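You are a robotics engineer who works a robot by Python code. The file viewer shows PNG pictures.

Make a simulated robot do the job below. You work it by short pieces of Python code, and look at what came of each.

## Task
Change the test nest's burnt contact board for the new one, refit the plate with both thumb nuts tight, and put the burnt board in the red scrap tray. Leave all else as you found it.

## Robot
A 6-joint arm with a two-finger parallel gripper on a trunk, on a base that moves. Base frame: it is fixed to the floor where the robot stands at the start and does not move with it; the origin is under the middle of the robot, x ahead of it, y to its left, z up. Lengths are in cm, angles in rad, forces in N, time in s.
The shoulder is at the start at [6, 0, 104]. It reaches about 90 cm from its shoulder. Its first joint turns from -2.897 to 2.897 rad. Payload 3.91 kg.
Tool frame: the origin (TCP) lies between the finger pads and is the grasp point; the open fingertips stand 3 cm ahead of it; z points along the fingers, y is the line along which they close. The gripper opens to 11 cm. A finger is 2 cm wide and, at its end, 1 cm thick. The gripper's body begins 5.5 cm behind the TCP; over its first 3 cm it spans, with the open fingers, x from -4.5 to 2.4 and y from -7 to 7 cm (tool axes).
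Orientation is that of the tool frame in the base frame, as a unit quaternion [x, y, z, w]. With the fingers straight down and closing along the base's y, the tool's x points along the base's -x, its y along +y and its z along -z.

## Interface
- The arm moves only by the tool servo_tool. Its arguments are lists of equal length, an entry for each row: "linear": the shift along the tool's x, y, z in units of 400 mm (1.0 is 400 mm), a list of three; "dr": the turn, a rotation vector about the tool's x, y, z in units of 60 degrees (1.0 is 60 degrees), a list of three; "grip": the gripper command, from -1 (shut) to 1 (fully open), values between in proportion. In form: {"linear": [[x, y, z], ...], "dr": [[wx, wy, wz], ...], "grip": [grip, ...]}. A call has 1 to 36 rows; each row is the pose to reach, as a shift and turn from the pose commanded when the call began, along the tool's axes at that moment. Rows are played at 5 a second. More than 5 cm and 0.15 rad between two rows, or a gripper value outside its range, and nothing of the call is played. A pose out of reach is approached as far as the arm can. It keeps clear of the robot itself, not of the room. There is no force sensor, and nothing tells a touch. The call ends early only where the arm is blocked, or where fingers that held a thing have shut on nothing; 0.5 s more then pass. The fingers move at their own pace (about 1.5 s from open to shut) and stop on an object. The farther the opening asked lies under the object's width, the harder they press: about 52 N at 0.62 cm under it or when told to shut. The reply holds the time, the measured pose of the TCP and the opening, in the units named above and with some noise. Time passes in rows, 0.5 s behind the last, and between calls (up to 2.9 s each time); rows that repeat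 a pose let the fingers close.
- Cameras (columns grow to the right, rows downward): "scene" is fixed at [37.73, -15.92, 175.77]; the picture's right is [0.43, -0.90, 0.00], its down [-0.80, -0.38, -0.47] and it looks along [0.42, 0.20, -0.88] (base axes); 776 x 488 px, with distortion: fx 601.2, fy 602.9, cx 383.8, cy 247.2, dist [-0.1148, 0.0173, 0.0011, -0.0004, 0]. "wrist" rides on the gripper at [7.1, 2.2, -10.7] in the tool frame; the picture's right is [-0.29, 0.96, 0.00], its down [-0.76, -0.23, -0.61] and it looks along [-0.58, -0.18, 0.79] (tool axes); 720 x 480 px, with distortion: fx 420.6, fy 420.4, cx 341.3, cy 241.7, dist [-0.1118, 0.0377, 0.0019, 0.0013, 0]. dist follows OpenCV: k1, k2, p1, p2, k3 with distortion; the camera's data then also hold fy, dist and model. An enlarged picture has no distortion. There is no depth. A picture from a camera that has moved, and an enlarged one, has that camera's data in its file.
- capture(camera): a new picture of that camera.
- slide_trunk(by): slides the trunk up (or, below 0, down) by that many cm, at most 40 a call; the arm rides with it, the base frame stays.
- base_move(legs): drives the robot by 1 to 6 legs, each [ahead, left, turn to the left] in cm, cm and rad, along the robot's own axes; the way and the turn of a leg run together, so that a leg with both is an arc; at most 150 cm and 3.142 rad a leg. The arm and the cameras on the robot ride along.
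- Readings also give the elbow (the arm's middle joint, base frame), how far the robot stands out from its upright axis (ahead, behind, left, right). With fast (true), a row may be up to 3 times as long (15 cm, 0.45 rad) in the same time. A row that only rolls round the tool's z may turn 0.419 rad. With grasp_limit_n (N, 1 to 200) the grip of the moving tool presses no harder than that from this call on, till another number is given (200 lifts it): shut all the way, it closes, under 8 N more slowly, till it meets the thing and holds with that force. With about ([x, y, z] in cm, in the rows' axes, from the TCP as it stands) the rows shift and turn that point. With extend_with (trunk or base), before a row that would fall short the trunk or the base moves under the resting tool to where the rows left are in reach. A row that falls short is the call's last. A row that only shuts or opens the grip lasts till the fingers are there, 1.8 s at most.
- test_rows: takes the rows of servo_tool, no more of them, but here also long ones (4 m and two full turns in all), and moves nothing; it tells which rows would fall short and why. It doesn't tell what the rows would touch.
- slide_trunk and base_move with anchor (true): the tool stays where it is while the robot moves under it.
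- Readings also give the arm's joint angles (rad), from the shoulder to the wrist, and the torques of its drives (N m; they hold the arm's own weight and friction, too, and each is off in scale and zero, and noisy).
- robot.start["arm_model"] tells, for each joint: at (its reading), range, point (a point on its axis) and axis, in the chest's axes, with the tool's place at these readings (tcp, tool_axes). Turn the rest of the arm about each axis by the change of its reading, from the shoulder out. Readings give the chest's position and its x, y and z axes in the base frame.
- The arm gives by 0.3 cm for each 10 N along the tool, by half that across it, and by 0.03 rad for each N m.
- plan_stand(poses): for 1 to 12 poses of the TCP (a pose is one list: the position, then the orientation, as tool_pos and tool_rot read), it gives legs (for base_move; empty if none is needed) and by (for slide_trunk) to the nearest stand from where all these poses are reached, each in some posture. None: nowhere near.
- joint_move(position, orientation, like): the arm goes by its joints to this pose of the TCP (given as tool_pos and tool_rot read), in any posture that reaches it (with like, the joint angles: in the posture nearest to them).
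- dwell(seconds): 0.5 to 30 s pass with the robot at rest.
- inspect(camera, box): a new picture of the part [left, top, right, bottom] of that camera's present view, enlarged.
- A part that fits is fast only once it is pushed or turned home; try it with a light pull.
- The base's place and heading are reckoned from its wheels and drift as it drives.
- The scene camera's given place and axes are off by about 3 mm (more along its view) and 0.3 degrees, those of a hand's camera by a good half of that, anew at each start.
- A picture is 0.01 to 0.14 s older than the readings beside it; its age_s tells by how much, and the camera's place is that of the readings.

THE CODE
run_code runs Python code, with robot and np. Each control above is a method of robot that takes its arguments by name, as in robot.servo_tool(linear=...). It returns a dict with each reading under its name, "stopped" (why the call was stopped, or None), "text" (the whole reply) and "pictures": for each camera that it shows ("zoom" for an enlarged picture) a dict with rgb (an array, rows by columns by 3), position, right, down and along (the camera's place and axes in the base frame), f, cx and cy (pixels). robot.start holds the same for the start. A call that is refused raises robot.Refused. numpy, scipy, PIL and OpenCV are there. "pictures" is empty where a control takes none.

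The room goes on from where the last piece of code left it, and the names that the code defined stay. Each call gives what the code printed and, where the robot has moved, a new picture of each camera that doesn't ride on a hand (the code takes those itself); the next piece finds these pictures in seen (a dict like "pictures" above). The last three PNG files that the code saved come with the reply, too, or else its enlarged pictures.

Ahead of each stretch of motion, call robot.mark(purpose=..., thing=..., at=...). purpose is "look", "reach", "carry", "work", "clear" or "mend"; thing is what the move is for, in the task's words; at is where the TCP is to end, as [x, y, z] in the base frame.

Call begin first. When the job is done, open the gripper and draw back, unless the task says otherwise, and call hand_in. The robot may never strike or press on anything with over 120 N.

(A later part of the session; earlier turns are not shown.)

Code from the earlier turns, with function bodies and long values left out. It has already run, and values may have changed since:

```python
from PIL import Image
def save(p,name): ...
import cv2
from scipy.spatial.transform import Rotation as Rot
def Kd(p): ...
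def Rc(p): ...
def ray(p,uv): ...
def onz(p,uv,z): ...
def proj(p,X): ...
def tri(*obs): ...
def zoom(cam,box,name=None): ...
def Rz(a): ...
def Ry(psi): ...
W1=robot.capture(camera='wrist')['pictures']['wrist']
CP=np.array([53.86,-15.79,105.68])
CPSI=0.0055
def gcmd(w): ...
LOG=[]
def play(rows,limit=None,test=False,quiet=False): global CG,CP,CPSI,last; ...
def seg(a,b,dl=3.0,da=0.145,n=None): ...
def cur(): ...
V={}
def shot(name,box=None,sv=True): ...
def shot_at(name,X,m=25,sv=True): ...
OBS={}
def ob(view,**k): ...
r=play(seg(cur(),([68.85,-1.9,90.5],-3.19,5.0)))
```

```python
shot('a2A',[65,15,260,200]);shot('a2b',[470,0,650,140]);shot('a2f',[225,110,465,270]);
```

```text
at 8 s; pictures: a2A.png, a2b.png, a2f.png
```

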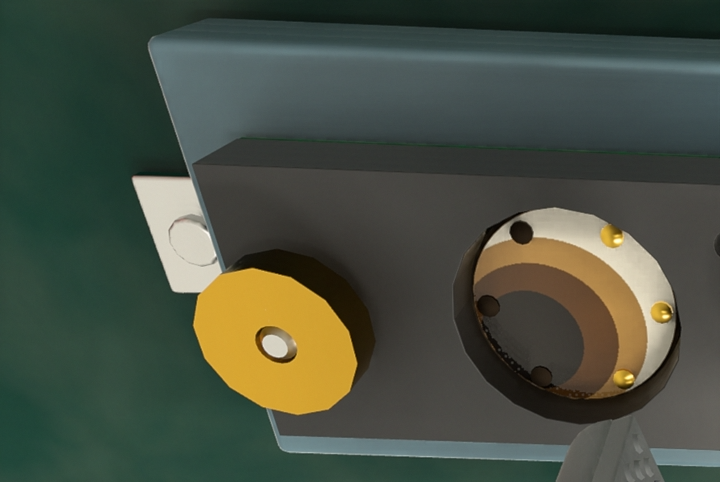

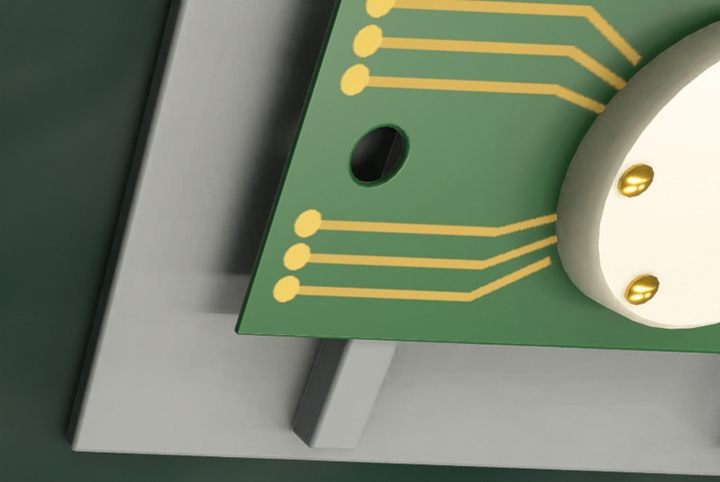

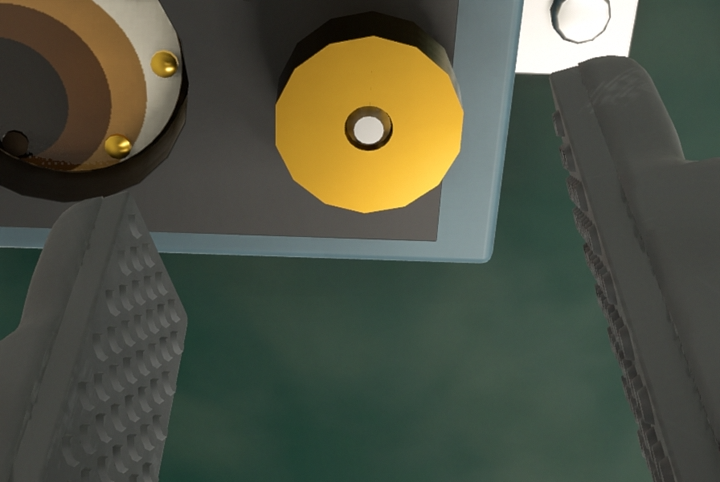

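```python
from scipy.optimize import least_squares
ob('a2n',sB=(385.5,336.5),plBf=(461,171),plBn=(439,421),tBf=(602,190),sP=(296,213))
ob('a2A',sA=(274.5,346.5),plAf=(193,163))
ob('a2b',hA=(379,155),p1=(286,289),bAn=(239,334),rAn=(76,450))
ST0=dict(tool_pos=[53.84,-15.77,105.68],tool_rot=[-0.003,1,0,0])
def reading(k): return ST0 if k==0 else LOG[k-1][3]
def nominal():
    ts=[];rs=[];seenk=set()
    for p in V.values():
        if p['k'] in seenk: continue
        seenk.add(p['k']);r=reading(p['k']);Rt=Rot.from_quat(r['tool_rot']).as_matrix()
        ts.append(Rt.T@(p['position']-np.array(r['tool_pos'])));rs.append(Rt.T@Rc(p))
    return np.mean(ts,0),Rot.from_matrix(np.array(rs)).mean().as_matrix()
def BA(names=None,extra=None,show=True):
    global MT,MR,PT,POSE
    t0,r0=nominal()
    names=names or [n for n,o in OBS.items() if len({V[v]['k'] for v in o})>1]
    ks=sorted({V[v]['k'] for n in names for v in OBS[n]})
    base={}
    for k in ks:
        p=next(p for p in V.values() if p['k']==k);r=reading(k)
        Ra=Rc(p)@r0.T;pa=p['position']-Ra@t0
        base[k]=((pa+np.array(r['tool_pos']))/2,Rot.from_matrix(np.array([Ra,Rot.from_quat(r['tool_rot']).as_matrix()])).mean().as_matrix())
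    X0=np.array([tri(*[(V[v],uv) for v,uv in OBS[n].items()])[0] for n in names])
    items=[]
    for i,n in enumerate(names):
        for v,uv in OBS[n].items():
            d=Rc(V[v]).T@ray(V[v],uv)[1];items.append((i,ks.index(V[v]['k']),d[:2]/d[2],(0.0005 if n[0] in 'sh' or n in('p1','p6') else 0.001)))
    def unpack(x):
        mt=t0+x[:3];mr=Rot.from_rotvec(x[3:6]).as_matrix()@r0
        d=x[6:6+6*len(ks)].reshape(-1,6);X=x[6+6*len(ks):].reshape(-1,3)
        T=[(base[k][0]+d[j,:3],Rot.from_rotvec(d[j,3:]).as_matrix()@base[k][1]) for j,k in enumerate(ks)]
        return mt,mr,d,X,T
    def f(x):
        mt,mr,d,X,T=unpack(x)
        res=[x[:3]/0.2,x[3:6]/0.004,(d[:,:3]/0.03).ravel(),(d[:,3:]/0.0015).ravel()]
        for i,j,m,s in items:
            c=mr.T@(T[j][1].T@(X[i]-T[j][0])-mt);res.append((c[:2]/c[2]-m)/s)
        if extra: res.append(extra(dict(zip(names,X))))
        return np.concatenate(res)
    s=least_squares(f,np.r_[np.zeros(6+6*len(ks)),X0.ravel()],loss='soft_l1',f_scale=2,x_scale='jac')
    MT,MR,d,X,T=unpack(s.x);sd=np.sqrt(np.diag(np.linalg.inv(s.jac.T@s.jac)))
    PT=dict(zip(names,X));POSE=dict(zip(ks,T))
    if show:
        print('cost',s.cost,len(s.fun)-len(s.x),'mount',t0,s.x[:3],s.x[3:6]*1000,'sd',sd[:3],sd[3:6]*1000)
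        for n,x,e in zip(names,X,sd[6+6*len(ks):].reshape(-1,3)): print(n,x,e)
    return d
def lev(P): return np.array([P['hA'][2]-P['hB'][2],P['bAf'][2]-P['bBn'][2],P['bAn'][2]-P['bBf'][2],P['rAn'][2]-P['rBn'][2],P['plBf'][2]-P['plBn'][2]])/0.03
print(BA(extra=lev))
def tray_(p,uv):
    d=Rc(p).T@ray(p,uv)[1]; return MT,MR@d
def intool(p,uv,z):
    o,v=tray_(p,uv); return o+v*(z-o[2])/v[2]
for z in (2.8,3.0): print('finger corners',intool(V['a2f'],(130,192),z),intool(V['a2f'],(188,318),z),intool(V['a2f'],(551,73),z))
```

```text
cost 6.31099129493218 34 mount [  7.068   2.179 -10.664] [-0.026 -0.054 -0.001] [3.5   1.944 0.149] sd [0.072 0.052 0.2  ] [2.025 2.31  3.178]
hB [ 65.488 -20.983  81.494] [0.054 0.059 0.234]
hA [ 68.935 -12.388  81.49 ] [0.035 0.036 0.235]
hP [ 67.534 -19.951  81.523] [0.052 0.056 0.235]
bBf [ 67.373 -22.977  81.493] [0.066 0.074 0.237]
bAf [ 71.654 -12.186  81.484] [0.048 0.047 0.24 ]
bBn [ 62.789 -21.14   81.48 ] [0.06  0.069 0.239]
bAn [ 67.059 -10.368  81.499] [0.035 0.033 0.236]
p1 [ 67.507 -11.066  81.527] [0.032 0.032 0.235]
p6 [ 70.863 -12.424  81.528] [0.039 0.041 0.24 ]
tBf [68.166 -6.636 80.372] [0.036 0.032 0.244]
tBn [65.999 -5.767 80.41 ] [0.041 0.037 0.249]
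nBf [71.532 -5.548 82.278] [0.046 0.041 0.252]
plBf [70.659 -3.986 83.981] [0.038 0.035 0.231]
plBn [66.007 -2.137 83.978] [0.041 0.039 0.23 ]
sB [68.777 -1.938 85.369] [0.035 0.038 0.224]
rAn [65.546 -7.941 80.5  ] [0.036 0.032 0.237]
rBn [ 59.977 -21.871  80.499] [0.064 0.072 0.237]
[[-0.008 -0.004 -0.015 -0.     0.001 -0.   ]
 [ 0.011 -0.004  0.01  -0.001 -0.     0.001]
 [-0.003  0.008  0.004  0.    -0.    -0.   ]]
finger corners [ 0.994 -2.558  2.8  ] [-0.929 -2.555  2.8  ] [1.013 2.646 2.8  ]
finger corners [ 0.904 -2.628  3.   ] [-1.047 -2.625  3.   ] [0.924 2.653 3.   ]
at 8 s; pictures: none, as the robot has not moved
```

```python
for k in (1,2): print(POSE[k][0]-LOG[k-1][0],(Rot.from_matrix(POSE[k][1])*Ry(LOG[k-1][1]).inv()).as_rotvec())
OFF=np.mean([POSE[k][0]-LOG[k-1][0] for k in (1,2,2)],0);print(OFF)
NB=PT['sB'][:2]-OFF[:2]
robot.mark(purpose='reach',thing='thumb nut',at=[*NB,87.25])
rows=seg(cur(),([*NB,87.27],-3.19,3.8),dl=1.2)
r=play(rows)
shot_at('b0',[[68.78+dx,-1.94+dy,z] for dx in(-2.5,2.5) for dy in (-2.5,2.5) for z in (84,85.3)],m=5)
r=play([(CP,CPSI,0)],limit=40)
shot('b1');shot_at('b1n',[[68.78+dx,-1.94+dy,z] for dx in(-2.5,2.5) for dy in (-2.5,2.5) for z in (84,85.3)],m=5);
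```

```text
[-0.133  0.074 -0.067] [-0.001  0.005  0.003]
[ 0.032  0.119 -0.074] [ 0.002  0.004 -0.002]
[-0.023  0.104 -0.072]
t 9.1 cmd [68.799 -2.042 87.27 ] -3.19 err [-0.049  0.092 -0.18 ] [ 0.002  0.006 -0.002] w 3.8 q7 2.852 tq [0.64, -17.07, -0.97, -4.9, -0.03, -0.1, 0.03]
t 10.1 cmd [68.799 -2.042 87.27 ] -3.19 err [-0.089  0.112 -0.13 ] [0.002 0.006 0.002] w 2.33 q7 2.847 tq [2.28, -16.73, -0.9, -4.42, -0.09, -0.11, 0.04]
at 10 s; pictures: scene, b0.png, b1.png, b1n.png
```

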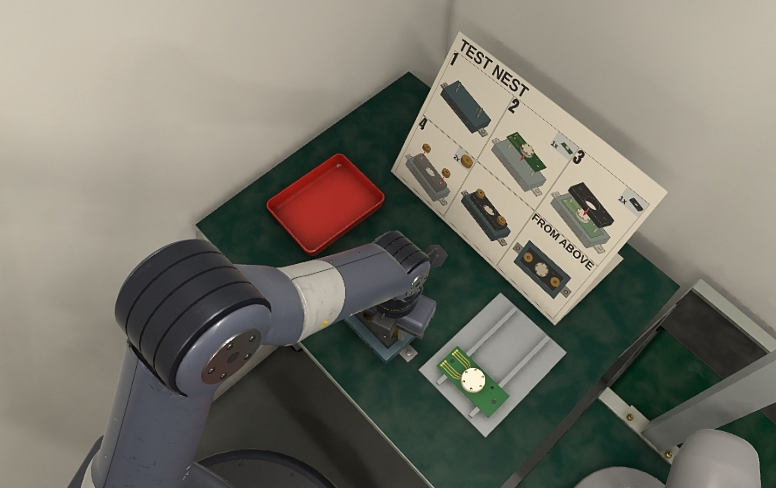

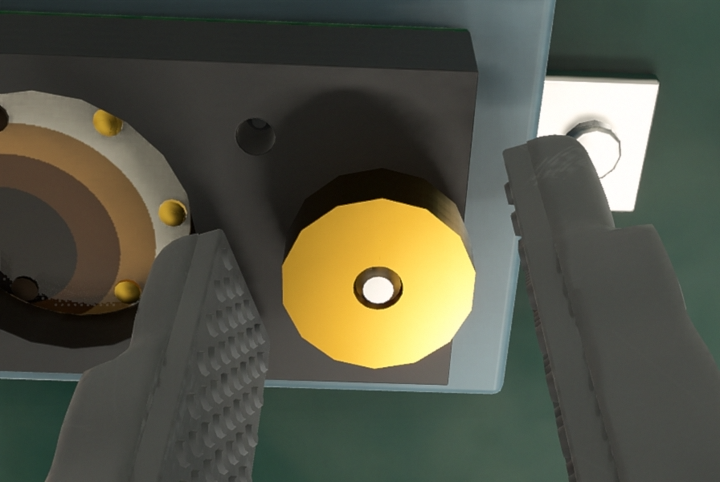

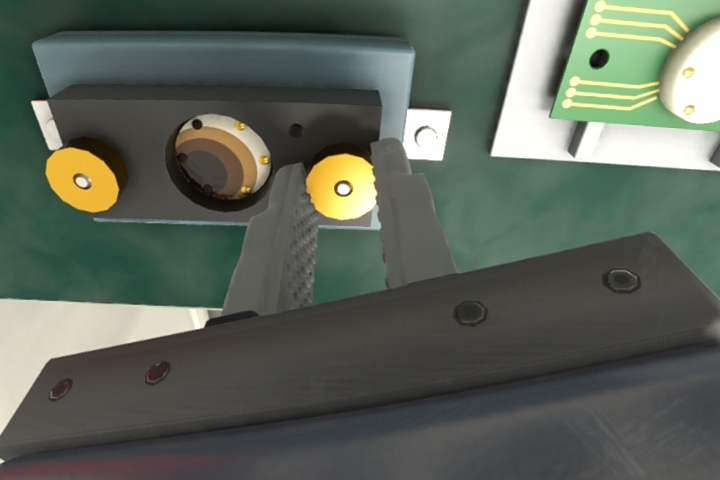

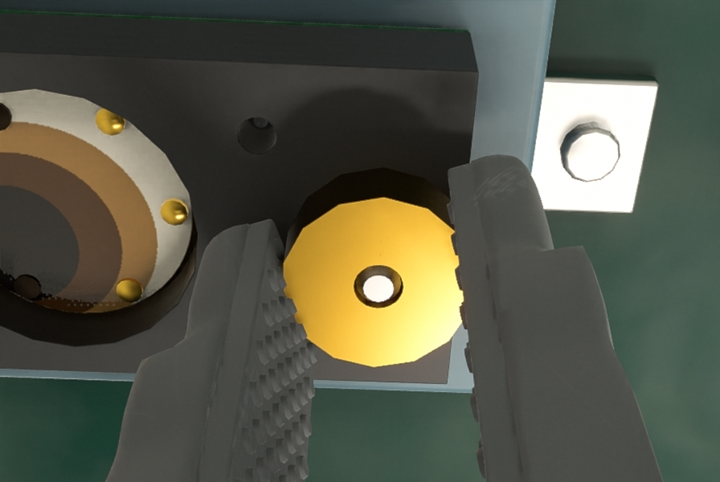

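```python
NBOX=[275,130,415,235]
shot('b1z',NBOX,sv=False)
robot.mark(purpose='work',thing='thumb nut',at=[*NB,87.3])
try:
    r=play(seg(cur(),(CP+[0,0,0.06],-0.35,0),da=0.36))
except robot.Refused as e:
    print('refused',e)
    r=play(seg(cur(),(CP,-0.35,0),da=0.36))
shot('b2');shot('b2z',NBOX);shot('b2n',[230,60,480,260]);
```

```text
t 12.2 cmd [68.799 -2.042 87.33 ] -0.35 err [-0.019 -0.018 -0.05 ] [0.001 0.004 0.002] w 2.32 q7 0.01 tq [0.21, -17.86, -1.19, -6.78, 0.13, -0.55, -0.1]
at 12 s; pictures: scene, b2.png, b2z.png, b2n.png
```

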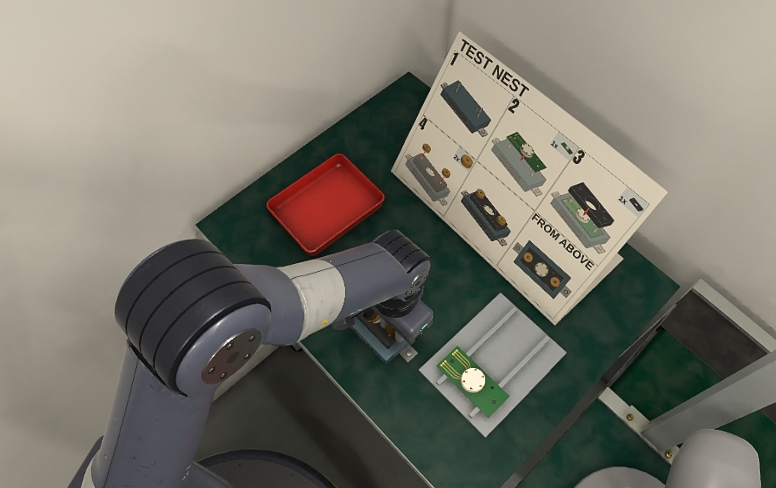

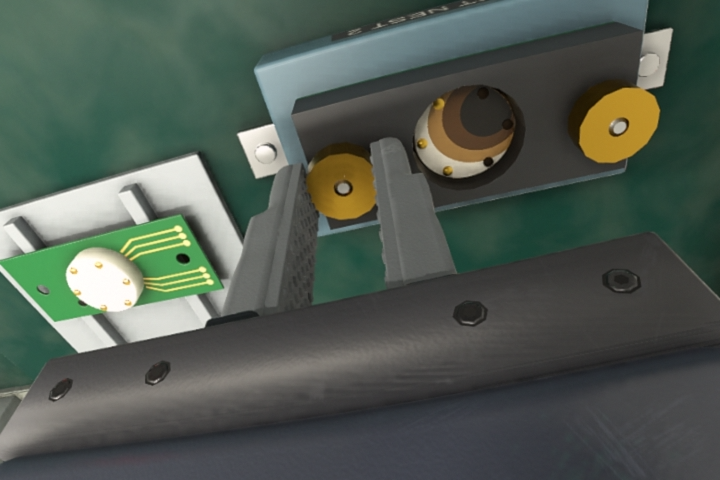

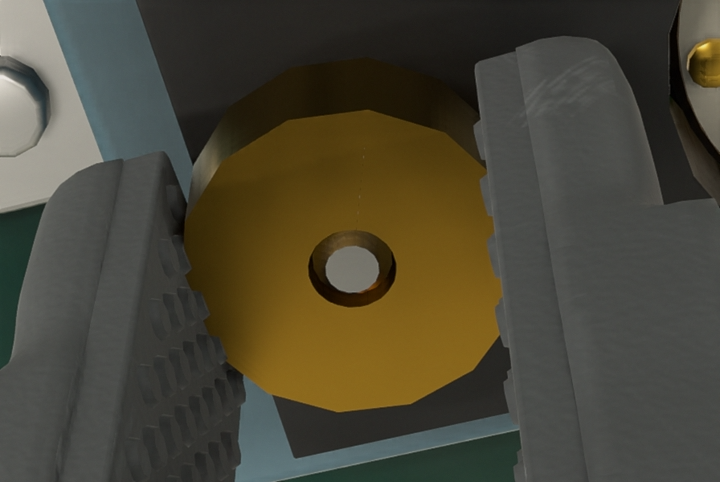

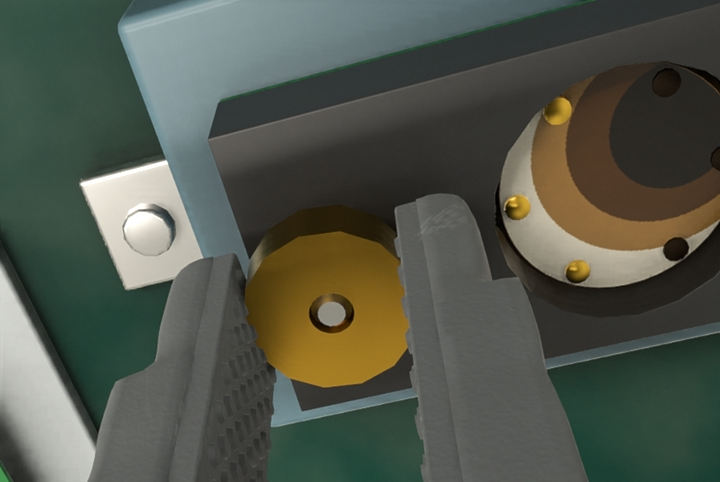

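```python
shot('b2A',[540,15,690,185]);shot('b2b',[0,140,240,330],sv=False)
r=play(seg(cur(),(CP+[0,0,0.07],2.55,0),da=0.41))
shot('b3z',NBOX,sv=False);shot('b3',sv=False)
def side(names,out):
    Image.fromarray(np.hstack([V[n]['rgb'][:480] for n in names]).astype(np.uint8)).save(out+'.png')
side(['b1z','b3z'],'cmp');save(V['b2b'],'b2b.png')
```

```text
t 14.3 cmd [68.799 -2.042 87.4  ] 2.55 err [-0.089  0.162  0.04 ] [-0.002  0.001  0.005] w 2.32 q7 -2.892 tq [1.37, -18.27, -0.81, -6.43, 0.27, -0.57, -0.03]
at 14 s; pictures: scene, b2A.png, cmp.png, b2b.png
```

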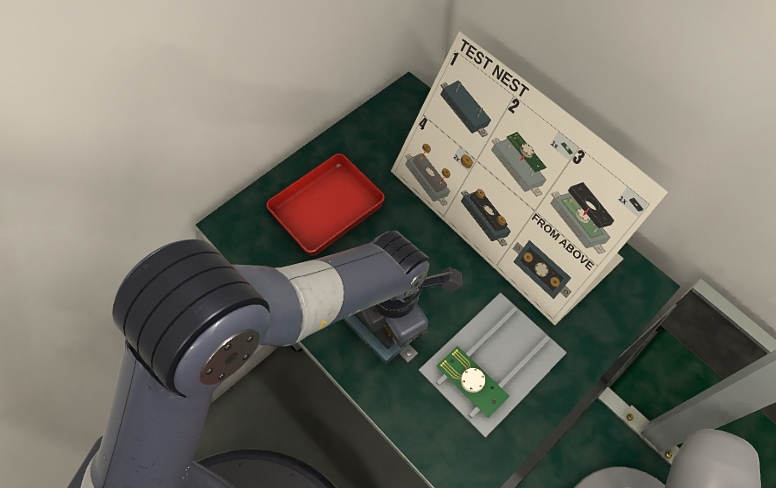

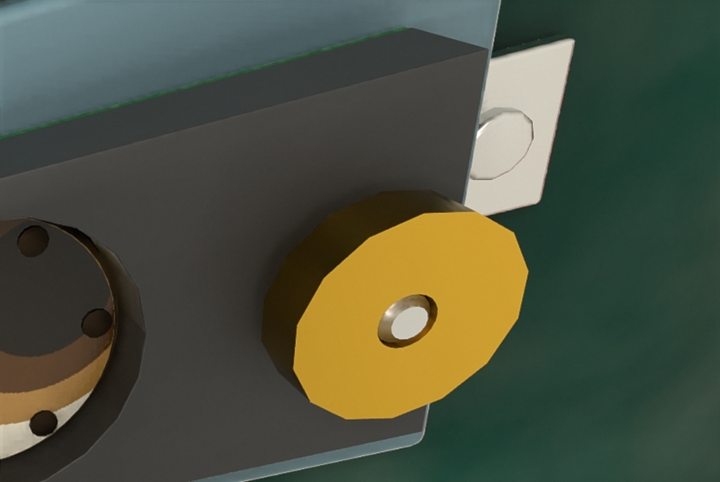

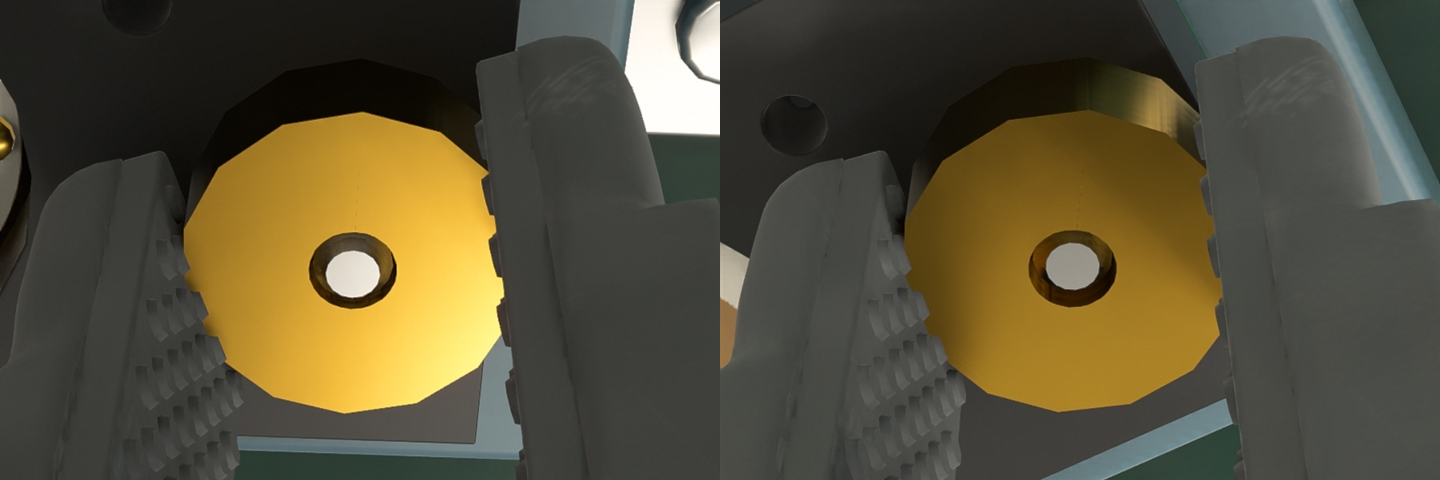

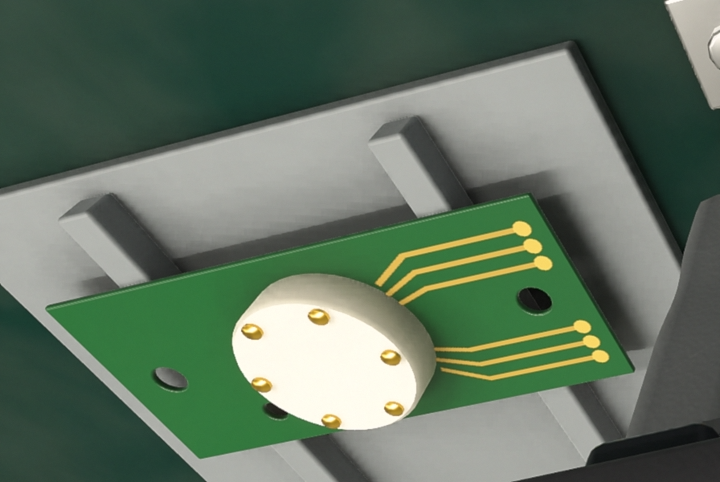

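```python
ob('b0',sB=(378,289.5),plBf=(478,72),plBn=(447,384),tBf=(659,81),tBn=(634,211))
ob('b2z',sB=(352,269),plBf=(294,458))
ob('b2n',plBn=(209,139),tBn=(80,182),tBf=(125,290))
ob('b2A',sA=(409,323),plAn=(488,49))
ob('b2b',hA=(534,300.5),hB=(170,379),p1=(522,229),p6=(600,356.5),bAn=(530,196),bAf=(635,371),bBn=(47,308),bBf=(200,458),rAn=(571,45))
ob('b3z',sB=(352.5,266),plBn=(1226-720+5,401))
OBS['plBn'].pop('b3z');OBS['sB'].pop('b3z')
def lev(P): return np.array([P['hA'][2]-P['hB'][2],P['bAf'][2]-P['bBn'][2],P['bAn'][2]-P['bBf'][2],P['rAn'][2]-P['rBn'][2],P['plBf'][2]-P['plBn'][2],P['sA'][2]-P['sB'][2]])/0.03
BA(extra=lev)
print(np.linalg.norm(PT['sA']-PT['sB']),np.linalg.norm(PT['hA']-PT['hB']))
for k in POSE:
    if k: print(k,LOG[k-1][1],POSE[k][0]-LOG[k-1][0],(Rot.from_matrix(POSE[k][1])*Ry(LOG[k-1][1]).inv()).as_rotvec(),'stud in tool',POSE[k][1].T@(PT['sB']-POSE[k][0]))
def stroke(xy,z0,z1,a0,a1,limit=None,wo=3.4):
    """open, wind back to a0, shut, turn to a1"""
    rows=[(CP.copy(),CPSI,wo)]
    rows+=seg(rows[-1],([*xy,z0],a0,wo),da=0.412)
    rows+=[rows[-1],(np.array([*xy,z0]),a0,0)]
    rows+=seg(rows[-1],([*xy,z1],a1,0),da=0.412)
    return play(rows,limit=limit)
robot.mark(purpose='work',thing='thumb nut',at=[*NB,87.55])
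r=stroke(NB,87.36,87.52,-3.19,2.55,limit=25)
shot('b4z',NBOX,sv=False);side(['b3z','b4z'],'cmp')
```

```text
cost 24.256468421780227 74 mount [  7.1     2.169 -10.719] [-0.101 -0.062  0.   ] [ 2.288  3.01  -0.193] sd [0.044 0.031 0.2  ] [1.103 1.782 2.592]
hB [ 65.49  -20.931  81.577] [0.051 0.044 0.211]
hA [ 68.924 -12.361  81.579] [0.029 0.03  0.211]
hP [ 67.533 -19.905  81.597] [0.049 0.044 0.213]
bBf [ 67.362 -22.915  81.577] [0.058 0.06  0.213]
bAf [ 71.661 -12.155  81.562] [0.038 0.039 0.213]
bBn [ 62.78  -21.087  81.557] [0.054 0.055 0.212]
bAn [ 67.072 -10.338  81.588] [0.028 0.028 0.212]
p1 [ 67.508 -11.04   81.631] [0.027 0.026 0.211]
p6 [ 70.853 -12.392  81.632] [0.031 0.034 0.213]
tBf [68.155 -6.63  80.476] [0.022 0.022 0.215]
tBn [65.985 -5.762 80.482] [0.023 0.023 0.215]
nBf [71.518 -5.538 82.382] [0.035 0.033 0.226]
plBf [70.643 -3.986 84.085] [0.021 0.02  0.209]
plBn [66.018 -2.135 84.065] [0.021 0.02  0.209]
sB [68.773 -1.952 85.441] [0.018 0.018 0.207]
rAn [65.547 -7.894 80.514] [0.028 0.028 0.214]
rBn [ 59.999 -21.842  80.521] [0.06  0.057 0.215]
sA [72.202  6.637 85.447] [0.038 0.044 0.208]
9.248080342607382 9.232118274190292
1 -1.45 [-0.142  0.069 -0.09 ] [-0.001  0.006  0.002] stud in tool [ 3.036  3.891 12.445]
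2 -3.19 [ 0.019  0.121 -0.118] [ 0.002  0.004 -0.002] stud in tool [-0.068  0.187  4.941]
3 -3.19 [-0.036  0.106 -0.135] [ 0.001  0.007 -0.001] stud in tool [0.022 0.017 1.694]
5 -0.3500000000000001 [ 0.01   0.049 -0.023] [0.001 0.005 0.004] stud in tool [0.039 0.027 1.867]
t 21.8 cmd [68.799 -2.042 87.52 ] 2.55 err [-0.179  0.112 -0.08 ] [-0.001  0.004  0.003] w 2.34 q7 -2.89 tq [0.47, -18.18, -0.61, -7.07, 0.07, -0.59, -0.1]
at 22 s; pictures: scene, cmp.png
```

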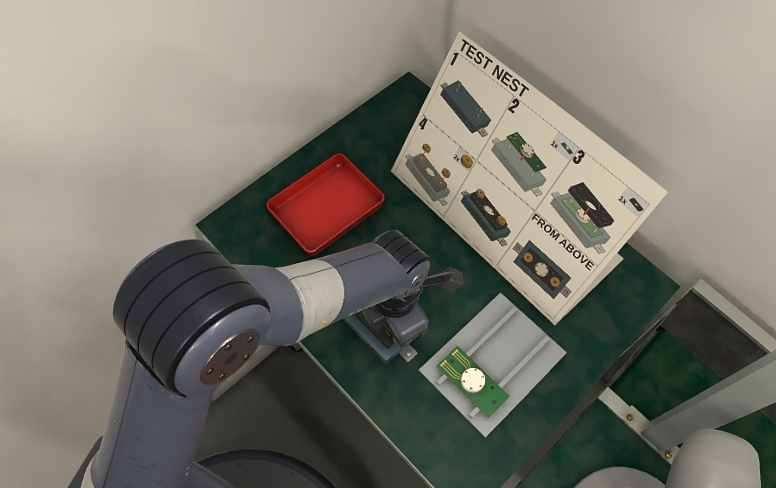

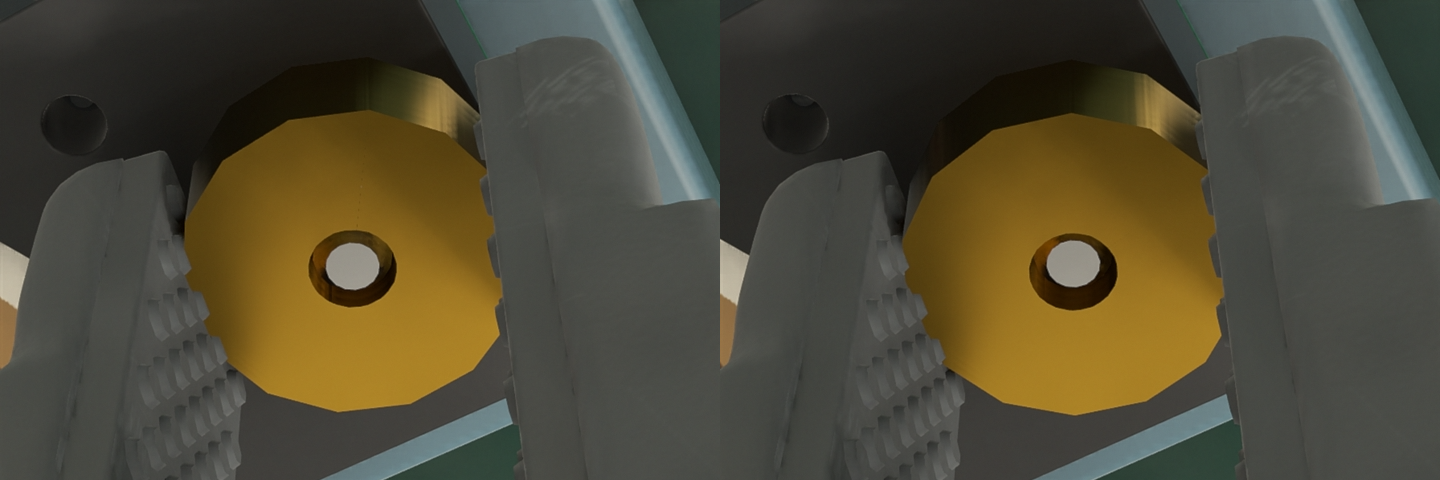

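```python
def gray(p): return cv2.cvtColor(np.asarray(p['rgb']).astype(np.uint8),cv2.COLOR_RGB2GRAY).astype(np.float32)
def match(a,b,box,s=40):
    A=gray(V[a]);B=gray(V[b]);x0,y0,x1,y1=box
    X0,Y0=max(0,x0-s),max(0,y0-s)
    m=cv2.matchTemplate(B[Y0:y1+s,X0:x1+s],A[y0:y1,x0:x1],cv2.TM_CCOEFF_NORMED)
    _,q,_,(i,j)=cv2.minMaxLoc(m);di=dj=0
    if 0<i<m.shape[1]-1: di=0.5*(m[j,i-1]-m[j,i+1])/(m[j,i-1]-2*m[j,i]+m[j,i+1])
    if 0<j<m.shape[0]-1: dj=0.5*(m[j-1,i]-m[j+1,i])/(m[j-1,i]-2*m[j,i]+m[j+1,i])
    return np.array([X0+i+di-x0,Y0+j+dj-y0,q])
V['B2']=V['b4z'];nB=2
def nextB():
    global nB
    z0=87.27+0.0914*nB
    robot.mark(purpose='work',thing='thumb nut',at=[*NB,z0+0.21])
    stroke(NB,z0,z0+0.21,-3.19,2.55);nB+=1
    shot(f'B{nB}',NBOX,sv=False)
    print(nB,'plate hole',match(f'B{nB-1}',f'B{nB}',(30,75,120,165)),'nut',match(f'B{nB-1}',f'B{nB}',(270,330,470,430),20))
    side([f'B{nB-1}',f'B{nB}'],'cmp')
nextB()
```

```text
t 29.5 cmd [68.799 -2.042 87.663] 2.55 err [-0.019  0.182 -0.153] [0.002 0.001 0.005] w 2.34 q7 -2.894 tq [2.1, -18.48, -0.8, -7.26, -0.11, -0.92, 0.02]
3 plate hole [ 1.161 -6.332  0.882] nut [ 0.19  -2.073  0.942]
at 29 s; pictures: scene, cmp.png
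```

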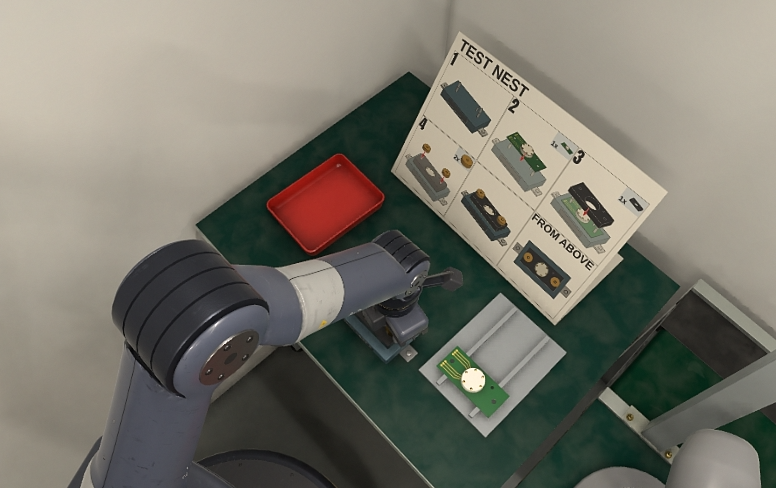

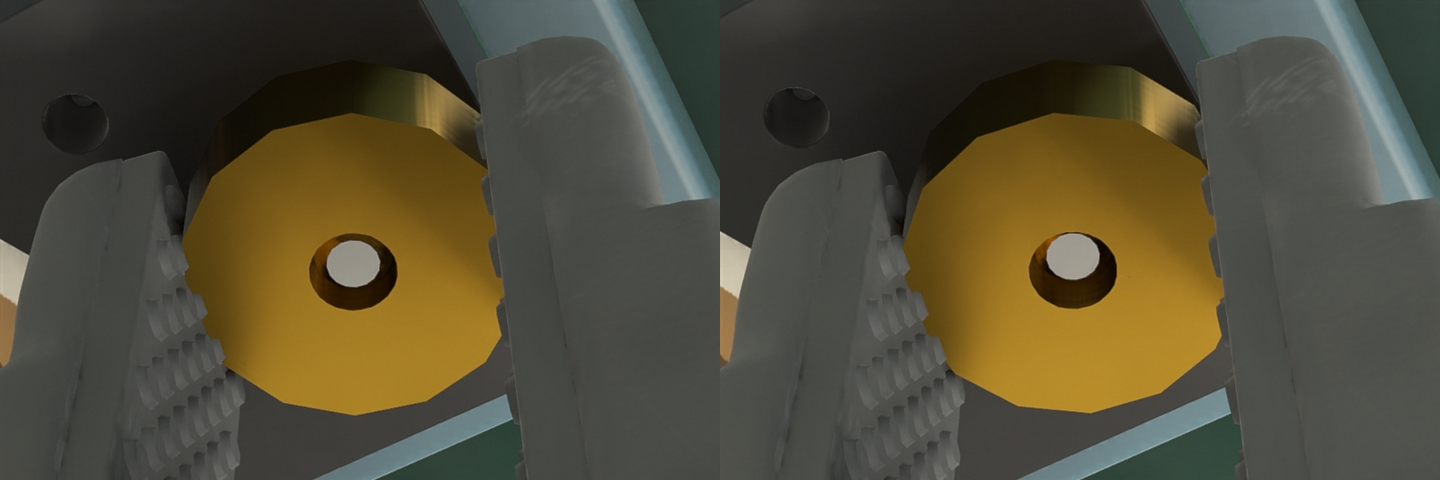

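```python
def crop(names,box,sc=4,out='crop'):
    ims=[cv2.resize(np.asarray(V[n]['rgb']).astype(np.uint8)[box[1]:box[3],box[0]:box[2]],None,fx=sc,fy=sc,interpolation=cv2.INTER_CUBIC) for n in names]
    Image.fromarray(np.hstack(ims)).save(out+'.png')
crop(['b1z','b2z','b3z','B2','B3'],(300,220,405,325),3)
for n in ['b1z','b2z','b3z','B2','B3']:
    im=np.asarray(V[n]['rgb']).astype(float);col=im[220:325,348:358].mean(1)
    b=col[:,2];th=(b.max()+np.median(b[-8:]))/2;idx=np.where(b>th)[0];i=idx[-1];e=220+i+(b[i]-th)/(b[i]-b[i+1])
    rr=col[:,0];th=rr[-8:].mean()*0.65;i=np.where(rr<th)[0][-1];h=220+i+(th-rr[i])/(rr[i+1]-rr[i])
    print(n,e,h,h-e)
print(intool(V['B3'],(353,270),1.7),intool(V['B3'],(353,260),1.7),intool(V['B3'],(353,270),1.8))
```

```text
b1z 296.79468485418624 308.29137295081966 11.49668809663342
b2z 291.98333333333335 306.56307180851064 14.579738475177294
b3z 288.95253682487726 306.5074431818182 17.554906356940933
B2 286.3843949044586 309.73506147540985 23.35066657095126
B3 278.9721269296741 308.15005073051947 29.17792380084535
[0.121 0.058 1.7  ] [0.203 0.083 1.7  ] [0.066 0.042 1.8  ]
at 29 s; pictures: crop.png
```

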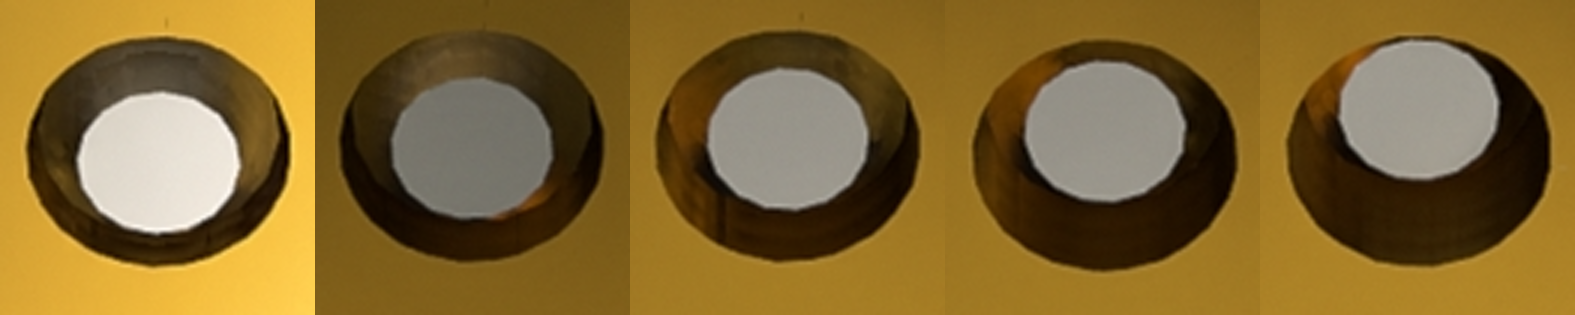

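```python
def gap(n):
    im=np.asarray(V[n]['rgb']).astype(float);col=im[210:335,348:358].mean(1)
    rr=col[:,0];th=rr[-8:].mean()*0.65;i=np.where(rr<th)[0][-1];h=210+i+(th-rr[i])/(rr[i+1]-rr[i])
    b=col[:,2];th=(b.max()+np.median(b[-8:]))/2;idx=np.where(b[:-1]>th)[0];i=idx[-1];e=210+i+(b[i]-th)/(b[i]-b[i+1])
    return h-e,h
for _ in range(2):
    nextB();d=gap(f'B{nB}')[0]-gap(f'B{nB-1}')[0];print(gap(f'B{nB}'),d)
    if abs(d-5.8)>1.5: break
```

```text
t 37.0 cmd [68.799 -2.042 87.754] 2.55 err [-0.009  0.002 -0.224] [-0.003  0.005  0.001] w 2.34 q7 -2.887 tq [-0.01, -18.69, -1.17, -5.78, 0.35, 0.07, 0.01]
4 plate hole [ 6.995 17.006  0.624] nut [ 3.583 20.     0.895]
(np.float64(35.29819219995693), np.float64(328.853137254902)) 6.104835600777847
t 44.8 cmd [68.799 -2.042 87.846] 2.55 err [0.021 0.032 0.154] [ 0.002 -0.001  0.001] w 2.34 q7 -2.894 tq [1.41, -17.45, -0.95, -5.47, 0.11, 0.0, -0.11]
5 plate hole [  5.831 -26.445   0.89 ] nut [ -6.399 -13.674   0.803]
(np.float64(-1.895448149524782), np.float64(315.72448428290767)) -37.19364034948171
at 45 s; pictures: scene, cmp.png
```

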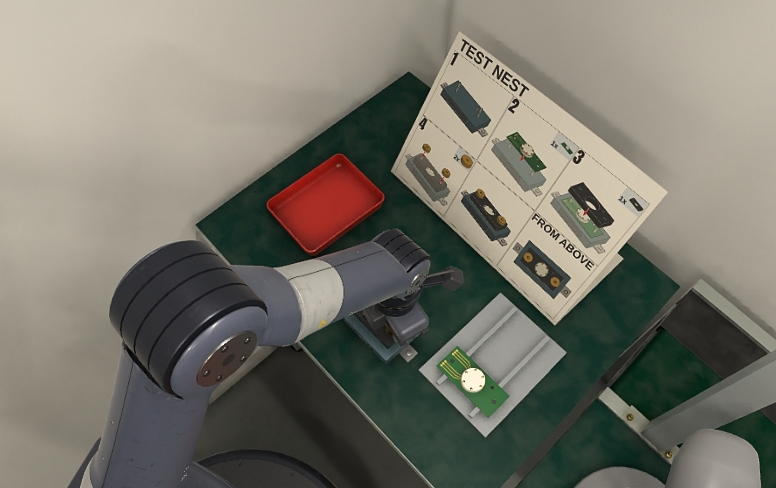

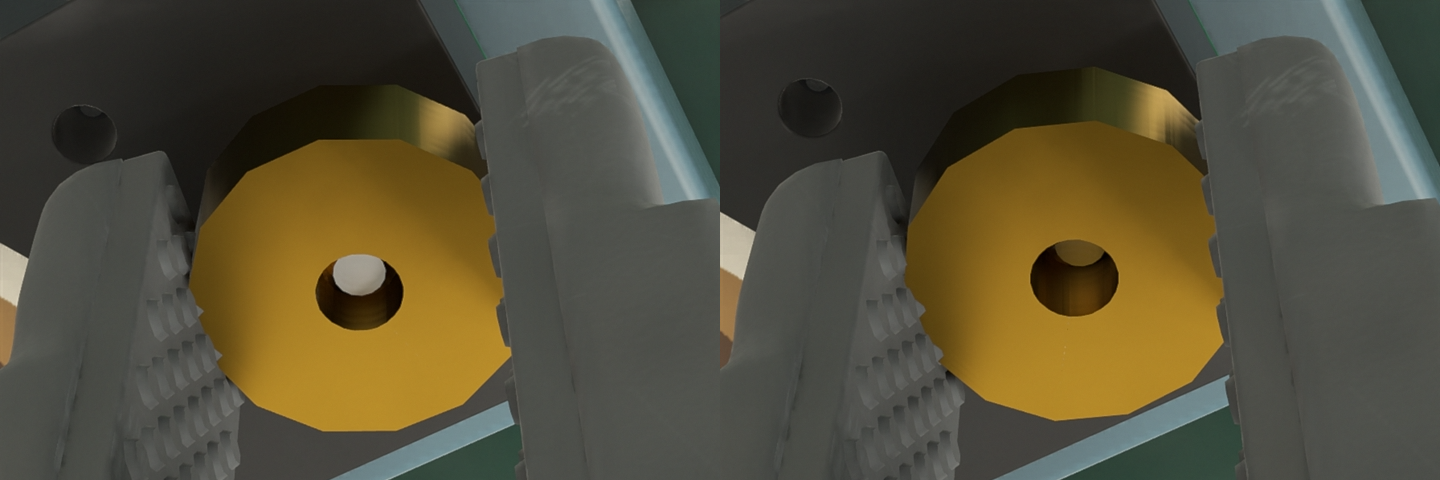

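```python
robot.mark(purpose='carry',thing='thumb nut',at=[*NB,88.2])
r=play([(CP+[0,0,0.35],CPSI,0)])
shot('B6',NBOX,sv=False);side(['B5','B6'],'cmp')
zoom('scene',[365,295,435,365],'sc');
```

```text
t 45.2 cmd [68.799 -2.042 88.196] 2.55 err [ 0.011  0.002 -0.036] [ 0.001 -0.002 -0.001] w 2.34 q7 -2.892 tq [1.12, -17.61, -0.82, -5.23, -0.04, -0.16, 0.05]
at 45 s; pictures: scene, cmp.png, sc.png
```

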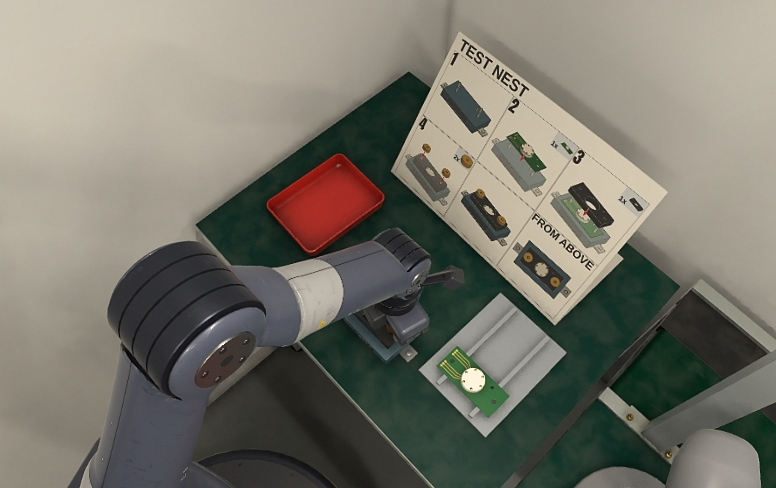

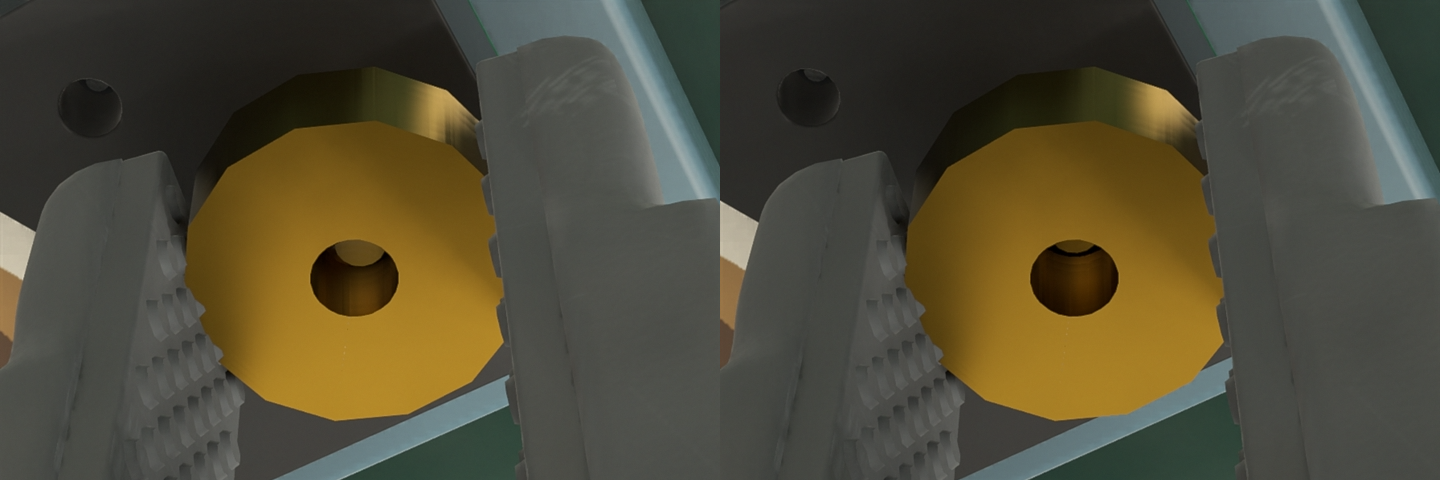

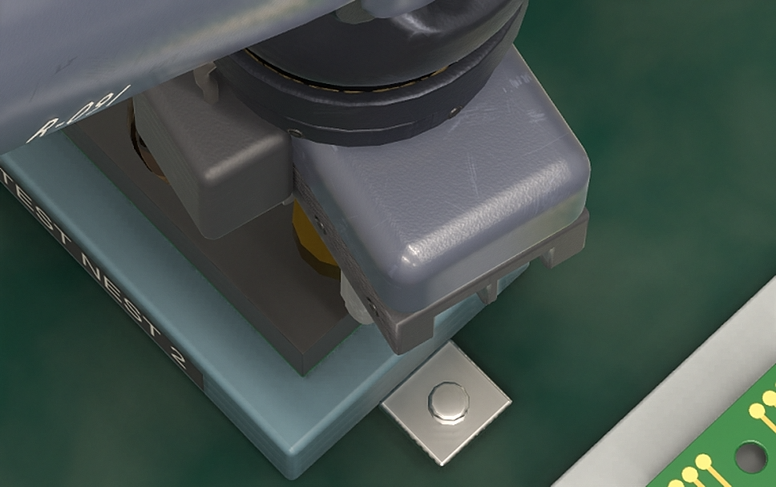

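```python
def cal(p):
    """picture with the fitted camera pose"""
    q=dict(p);k=p['k']
    if k in POSE: P_,R_=POSE[k]
    else:
        t0,r0=nominal();r=reading(k);Ra=Rc(p)@r0.T;pa=p['position']-Ra@t0
        P_=(pa+np.array(r['tool_pos']))/2;R_=Rot.from_matrix(np.array([Ra,Rot.from_quat(r['tool_rot']).as_matrix()])).mean().as_matrix()
    M=R_@MR;q.update(position=P_+R_@MT,right=M[:,0],down=M[:,1],along=M[:,2],TP=P_,TR=R_);return q
def below(p,X,uv):
    o,v=ray(p,uv);t=(X[:2]-o[:2])@v[:2]/(v[:2]@v[:2]);return o+t*v
p=cal(V['b2A'])
X=onz(p,(427,213),85.39);print(X,below(p,X,(391,191)),np.linalg.norm(X[:2]-PT['sA'][:2]))
X=onz(p,(488,49),84.07);print('plate',X,below(p,X,(411,29)))
p=cal(V['b0'])
X=onz(p,(385,199),85.39);print(X,below(p,X,(384,169)),np.linalg.norm(X[:2]-PT['sB'][:2]))
X=onz(p,(478,72),84.07);print('plate',X,below(p,X,(469,30)))
p=cal(V['a2A'])
X=onz(p,(193,163),84.07);print('plate',X,below(p,X,(241,138)))
X=onz(p,(150,41),82.4);print('nest',X,below(p,X,(207,18)))
p=cal(V['b2b'])
X=onz(p,(571,46),80.52);print('rack',X,below(p,X,(575,41)))
X=onz(p,(402,132),81.4);print('rail',X,below(p,X,(419,116)))
X=onz(p,(87,212),81.4);print('rail',X,below(p,X,(111,194)))
p=cal(V['w1r'])
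print('rail far',onz(p,(231,459),81.4),'rack far',onz(p,(146,448),80.5),onz(cal(V['a1r']),(699,173),80.5))
p=cal(dict(W1,k=0));print('edge',onz(p,(400,9),80.2),onz(p,(700,50),80.2),'tray',onz(p,(690,218),80.2))
print(intool(V['B6'],(354.5,277.5),1.75))
shot('B6w');
```

```text
[71.011  7.157 85.39 ] [70.996  7.183 84.585] 1.299961364094451
plate [70.329  8.687 84.07 ] [70.338  8.676 82.476]
[69.957 -2.467 85.39 ] [69.959 -2.46  84.505] 1.291270056226911
plate [70.628 -3.982 84.07 ] [70.628 -3.98  82.399]
plate [74.981  6.79  84.07 ] [74.958  6.788 82.398]
nest [76.724  7.207 82.4  ] [76.774  7.202 80.37 ]
rack [65.556 -7.832 80.52 ] [65.567 -7.83  80.281]
rail [ 64.697 -11.294  81.4  ] [ 64.747 -11.288  80.703]
rail [ 62.015 -18.043  81.4  ] [ 62.045 -18.044  80.694]
rail far [ 79.516 -25.452  81.4  ] rack far [ 78.579 -29.3    80.5  ] [ 84.104 -15.359  80.5  ]
edge [ 52.609 -10.783  80.2  ] [62.122 13.293 80.2  ] tray [80.795 15.948 80.2  ]
[0.028 0.042 1.75 ]
at 45 s; pictures: B6w.png
```

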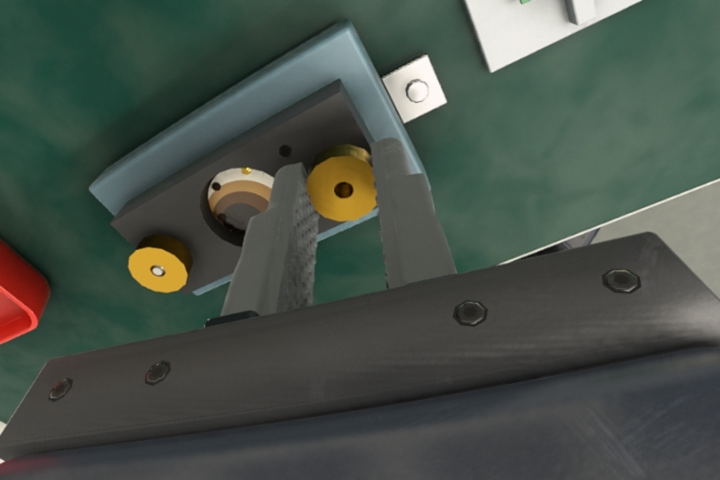

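```python
C=(PT['sA']+PT['sB'])[:2]/2;vv=(PT['sA']-PT['sB'])[:2];vv/=np.linalg.norm(vv);uu=np.array([vv[1],-vv[0]]);YAW=np.arctan2(uu[1],uu[0]);print(C,uu,vv,YAW)
def UV(u,v,z): return np.array([*(C+u*uu+v*vv),z])
from scipy.interpolate import PchipInterpolator
def flow(wps,ns):
    """smooth rows through waypoints (pos,psi,width); ns rows for each stretch"""
    pts=[cur()]+wps;t=np.r_[0,np.cumsum(ns)]
    Y=np.array([[*p,a,w] for p,a,w in pts]);f=PchipInterpolator(t,Y)
    A=f(np.arange(0,t[-1]+1));d=np.diff(A,axis=0)
    assert np.linalg.norm(d[:,:3],axis=1).max()<5 and abs(d[:,3]).max()<0.418,(np.linalg.norm(d[:,:3],axis=1).max(),abs(d[:,3]).max())
    return [(a[:3],a[3],max(0,a[4])) for a in A[1:]]
PB=UV(9.5,-4.6,84.2)
robot.mark(purpose='carry',thing='thumb nut',at=list(UV(9.5,-4.6,83.4)))
rows=flow([(CP+[0,0,1.6],2.55,0),(UV(5.5,-4.6,89.3),1.0,0),(UV(9.3,-4.6,86),YAW+0.2,0),(PB,YAW,0)],[3,5,4,2])
r=play(rows)
shot('c0');shot('c0z',NBOX);zoom('scene',[330,240,460,365],'sc');
```

```text
[70.488  2.342] [ 0.929 -0.371] [0.371 0.929] -0.3799228367376223
Traceback (most recent call last):
  File "code24", line 14, in <module>
    r=play(rows)
  File "code9", line 18, in play
    r=robot.servo_tool(linear=lin,dr=dr,grip=g,**kw)
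Refused: row 5 steps farther than a row can; nothing moved
at 45 s; pictures: scene
```

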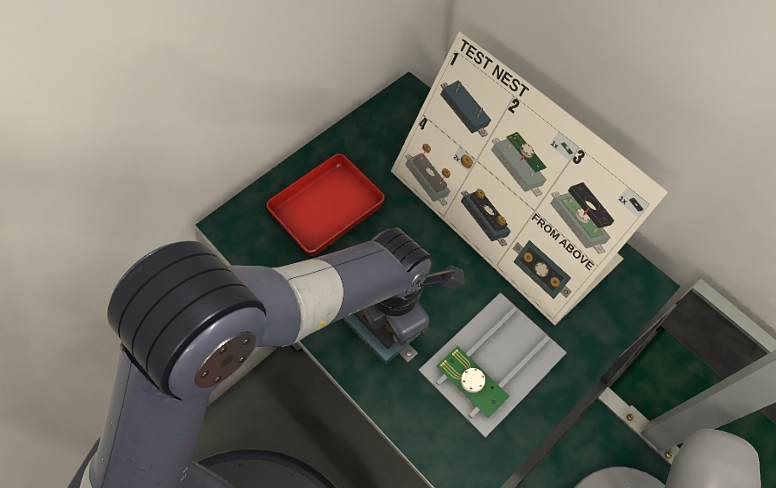

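```python
def flow(wps,ns):
    """smooth rows through waypoints (pos,psi,width); the turn runs evenly in each stretch"""
    pts=[cur()]+wps
    ns=[int(max(n,np.ceil(abs(b[1]-a[1])/0.147))) for n,a,b in zip(ns,pts[:-1],pts[1:])]
    t=np.r_[0,np.cumsum(ns)];tt=np.arange(0,t[-1]+1)
    Y=np.array([[*p,a,w] for p,a,w in pts]);A=PchipInterpolator(t,Y)(tt);A[:,3]=np.interp(tt,t,Y[:,3])
    assert np.linalg.norm(np.diff(A[:,:3],axis=0),axis=1).max()<5
    return [(a[:3],a[3],max(0,a[4])) for a in A[1:]]
robot.mark(purpose='carry',thing='thumb nut',at=list(UV(9.5,-4.6,83.4)))
rows=flow([(CP+[0,0,1.6],2.55,0),(UV(6.5,-4.6,88.8),0.95,0),(PB,YAW,0)],[3,8,8])
r=play(rows)
shot('c0');shot('c0z',NBOX);zoom('scene',[330,240,460,365],'sc');
```

```text
t 50.7 cmd [77.604 -5.453 84.2  ] -0.38 err [0.086 0.003 0.06 ] [-0.002  0.002  0.002] w 2.34 q7 0.035 tq [1.42, -21.12, -0.64, -6.06, 0.0, 0.09, -0.08]
at 51 s; pictures: scene, c0.png, c0z.png, sc.png
```

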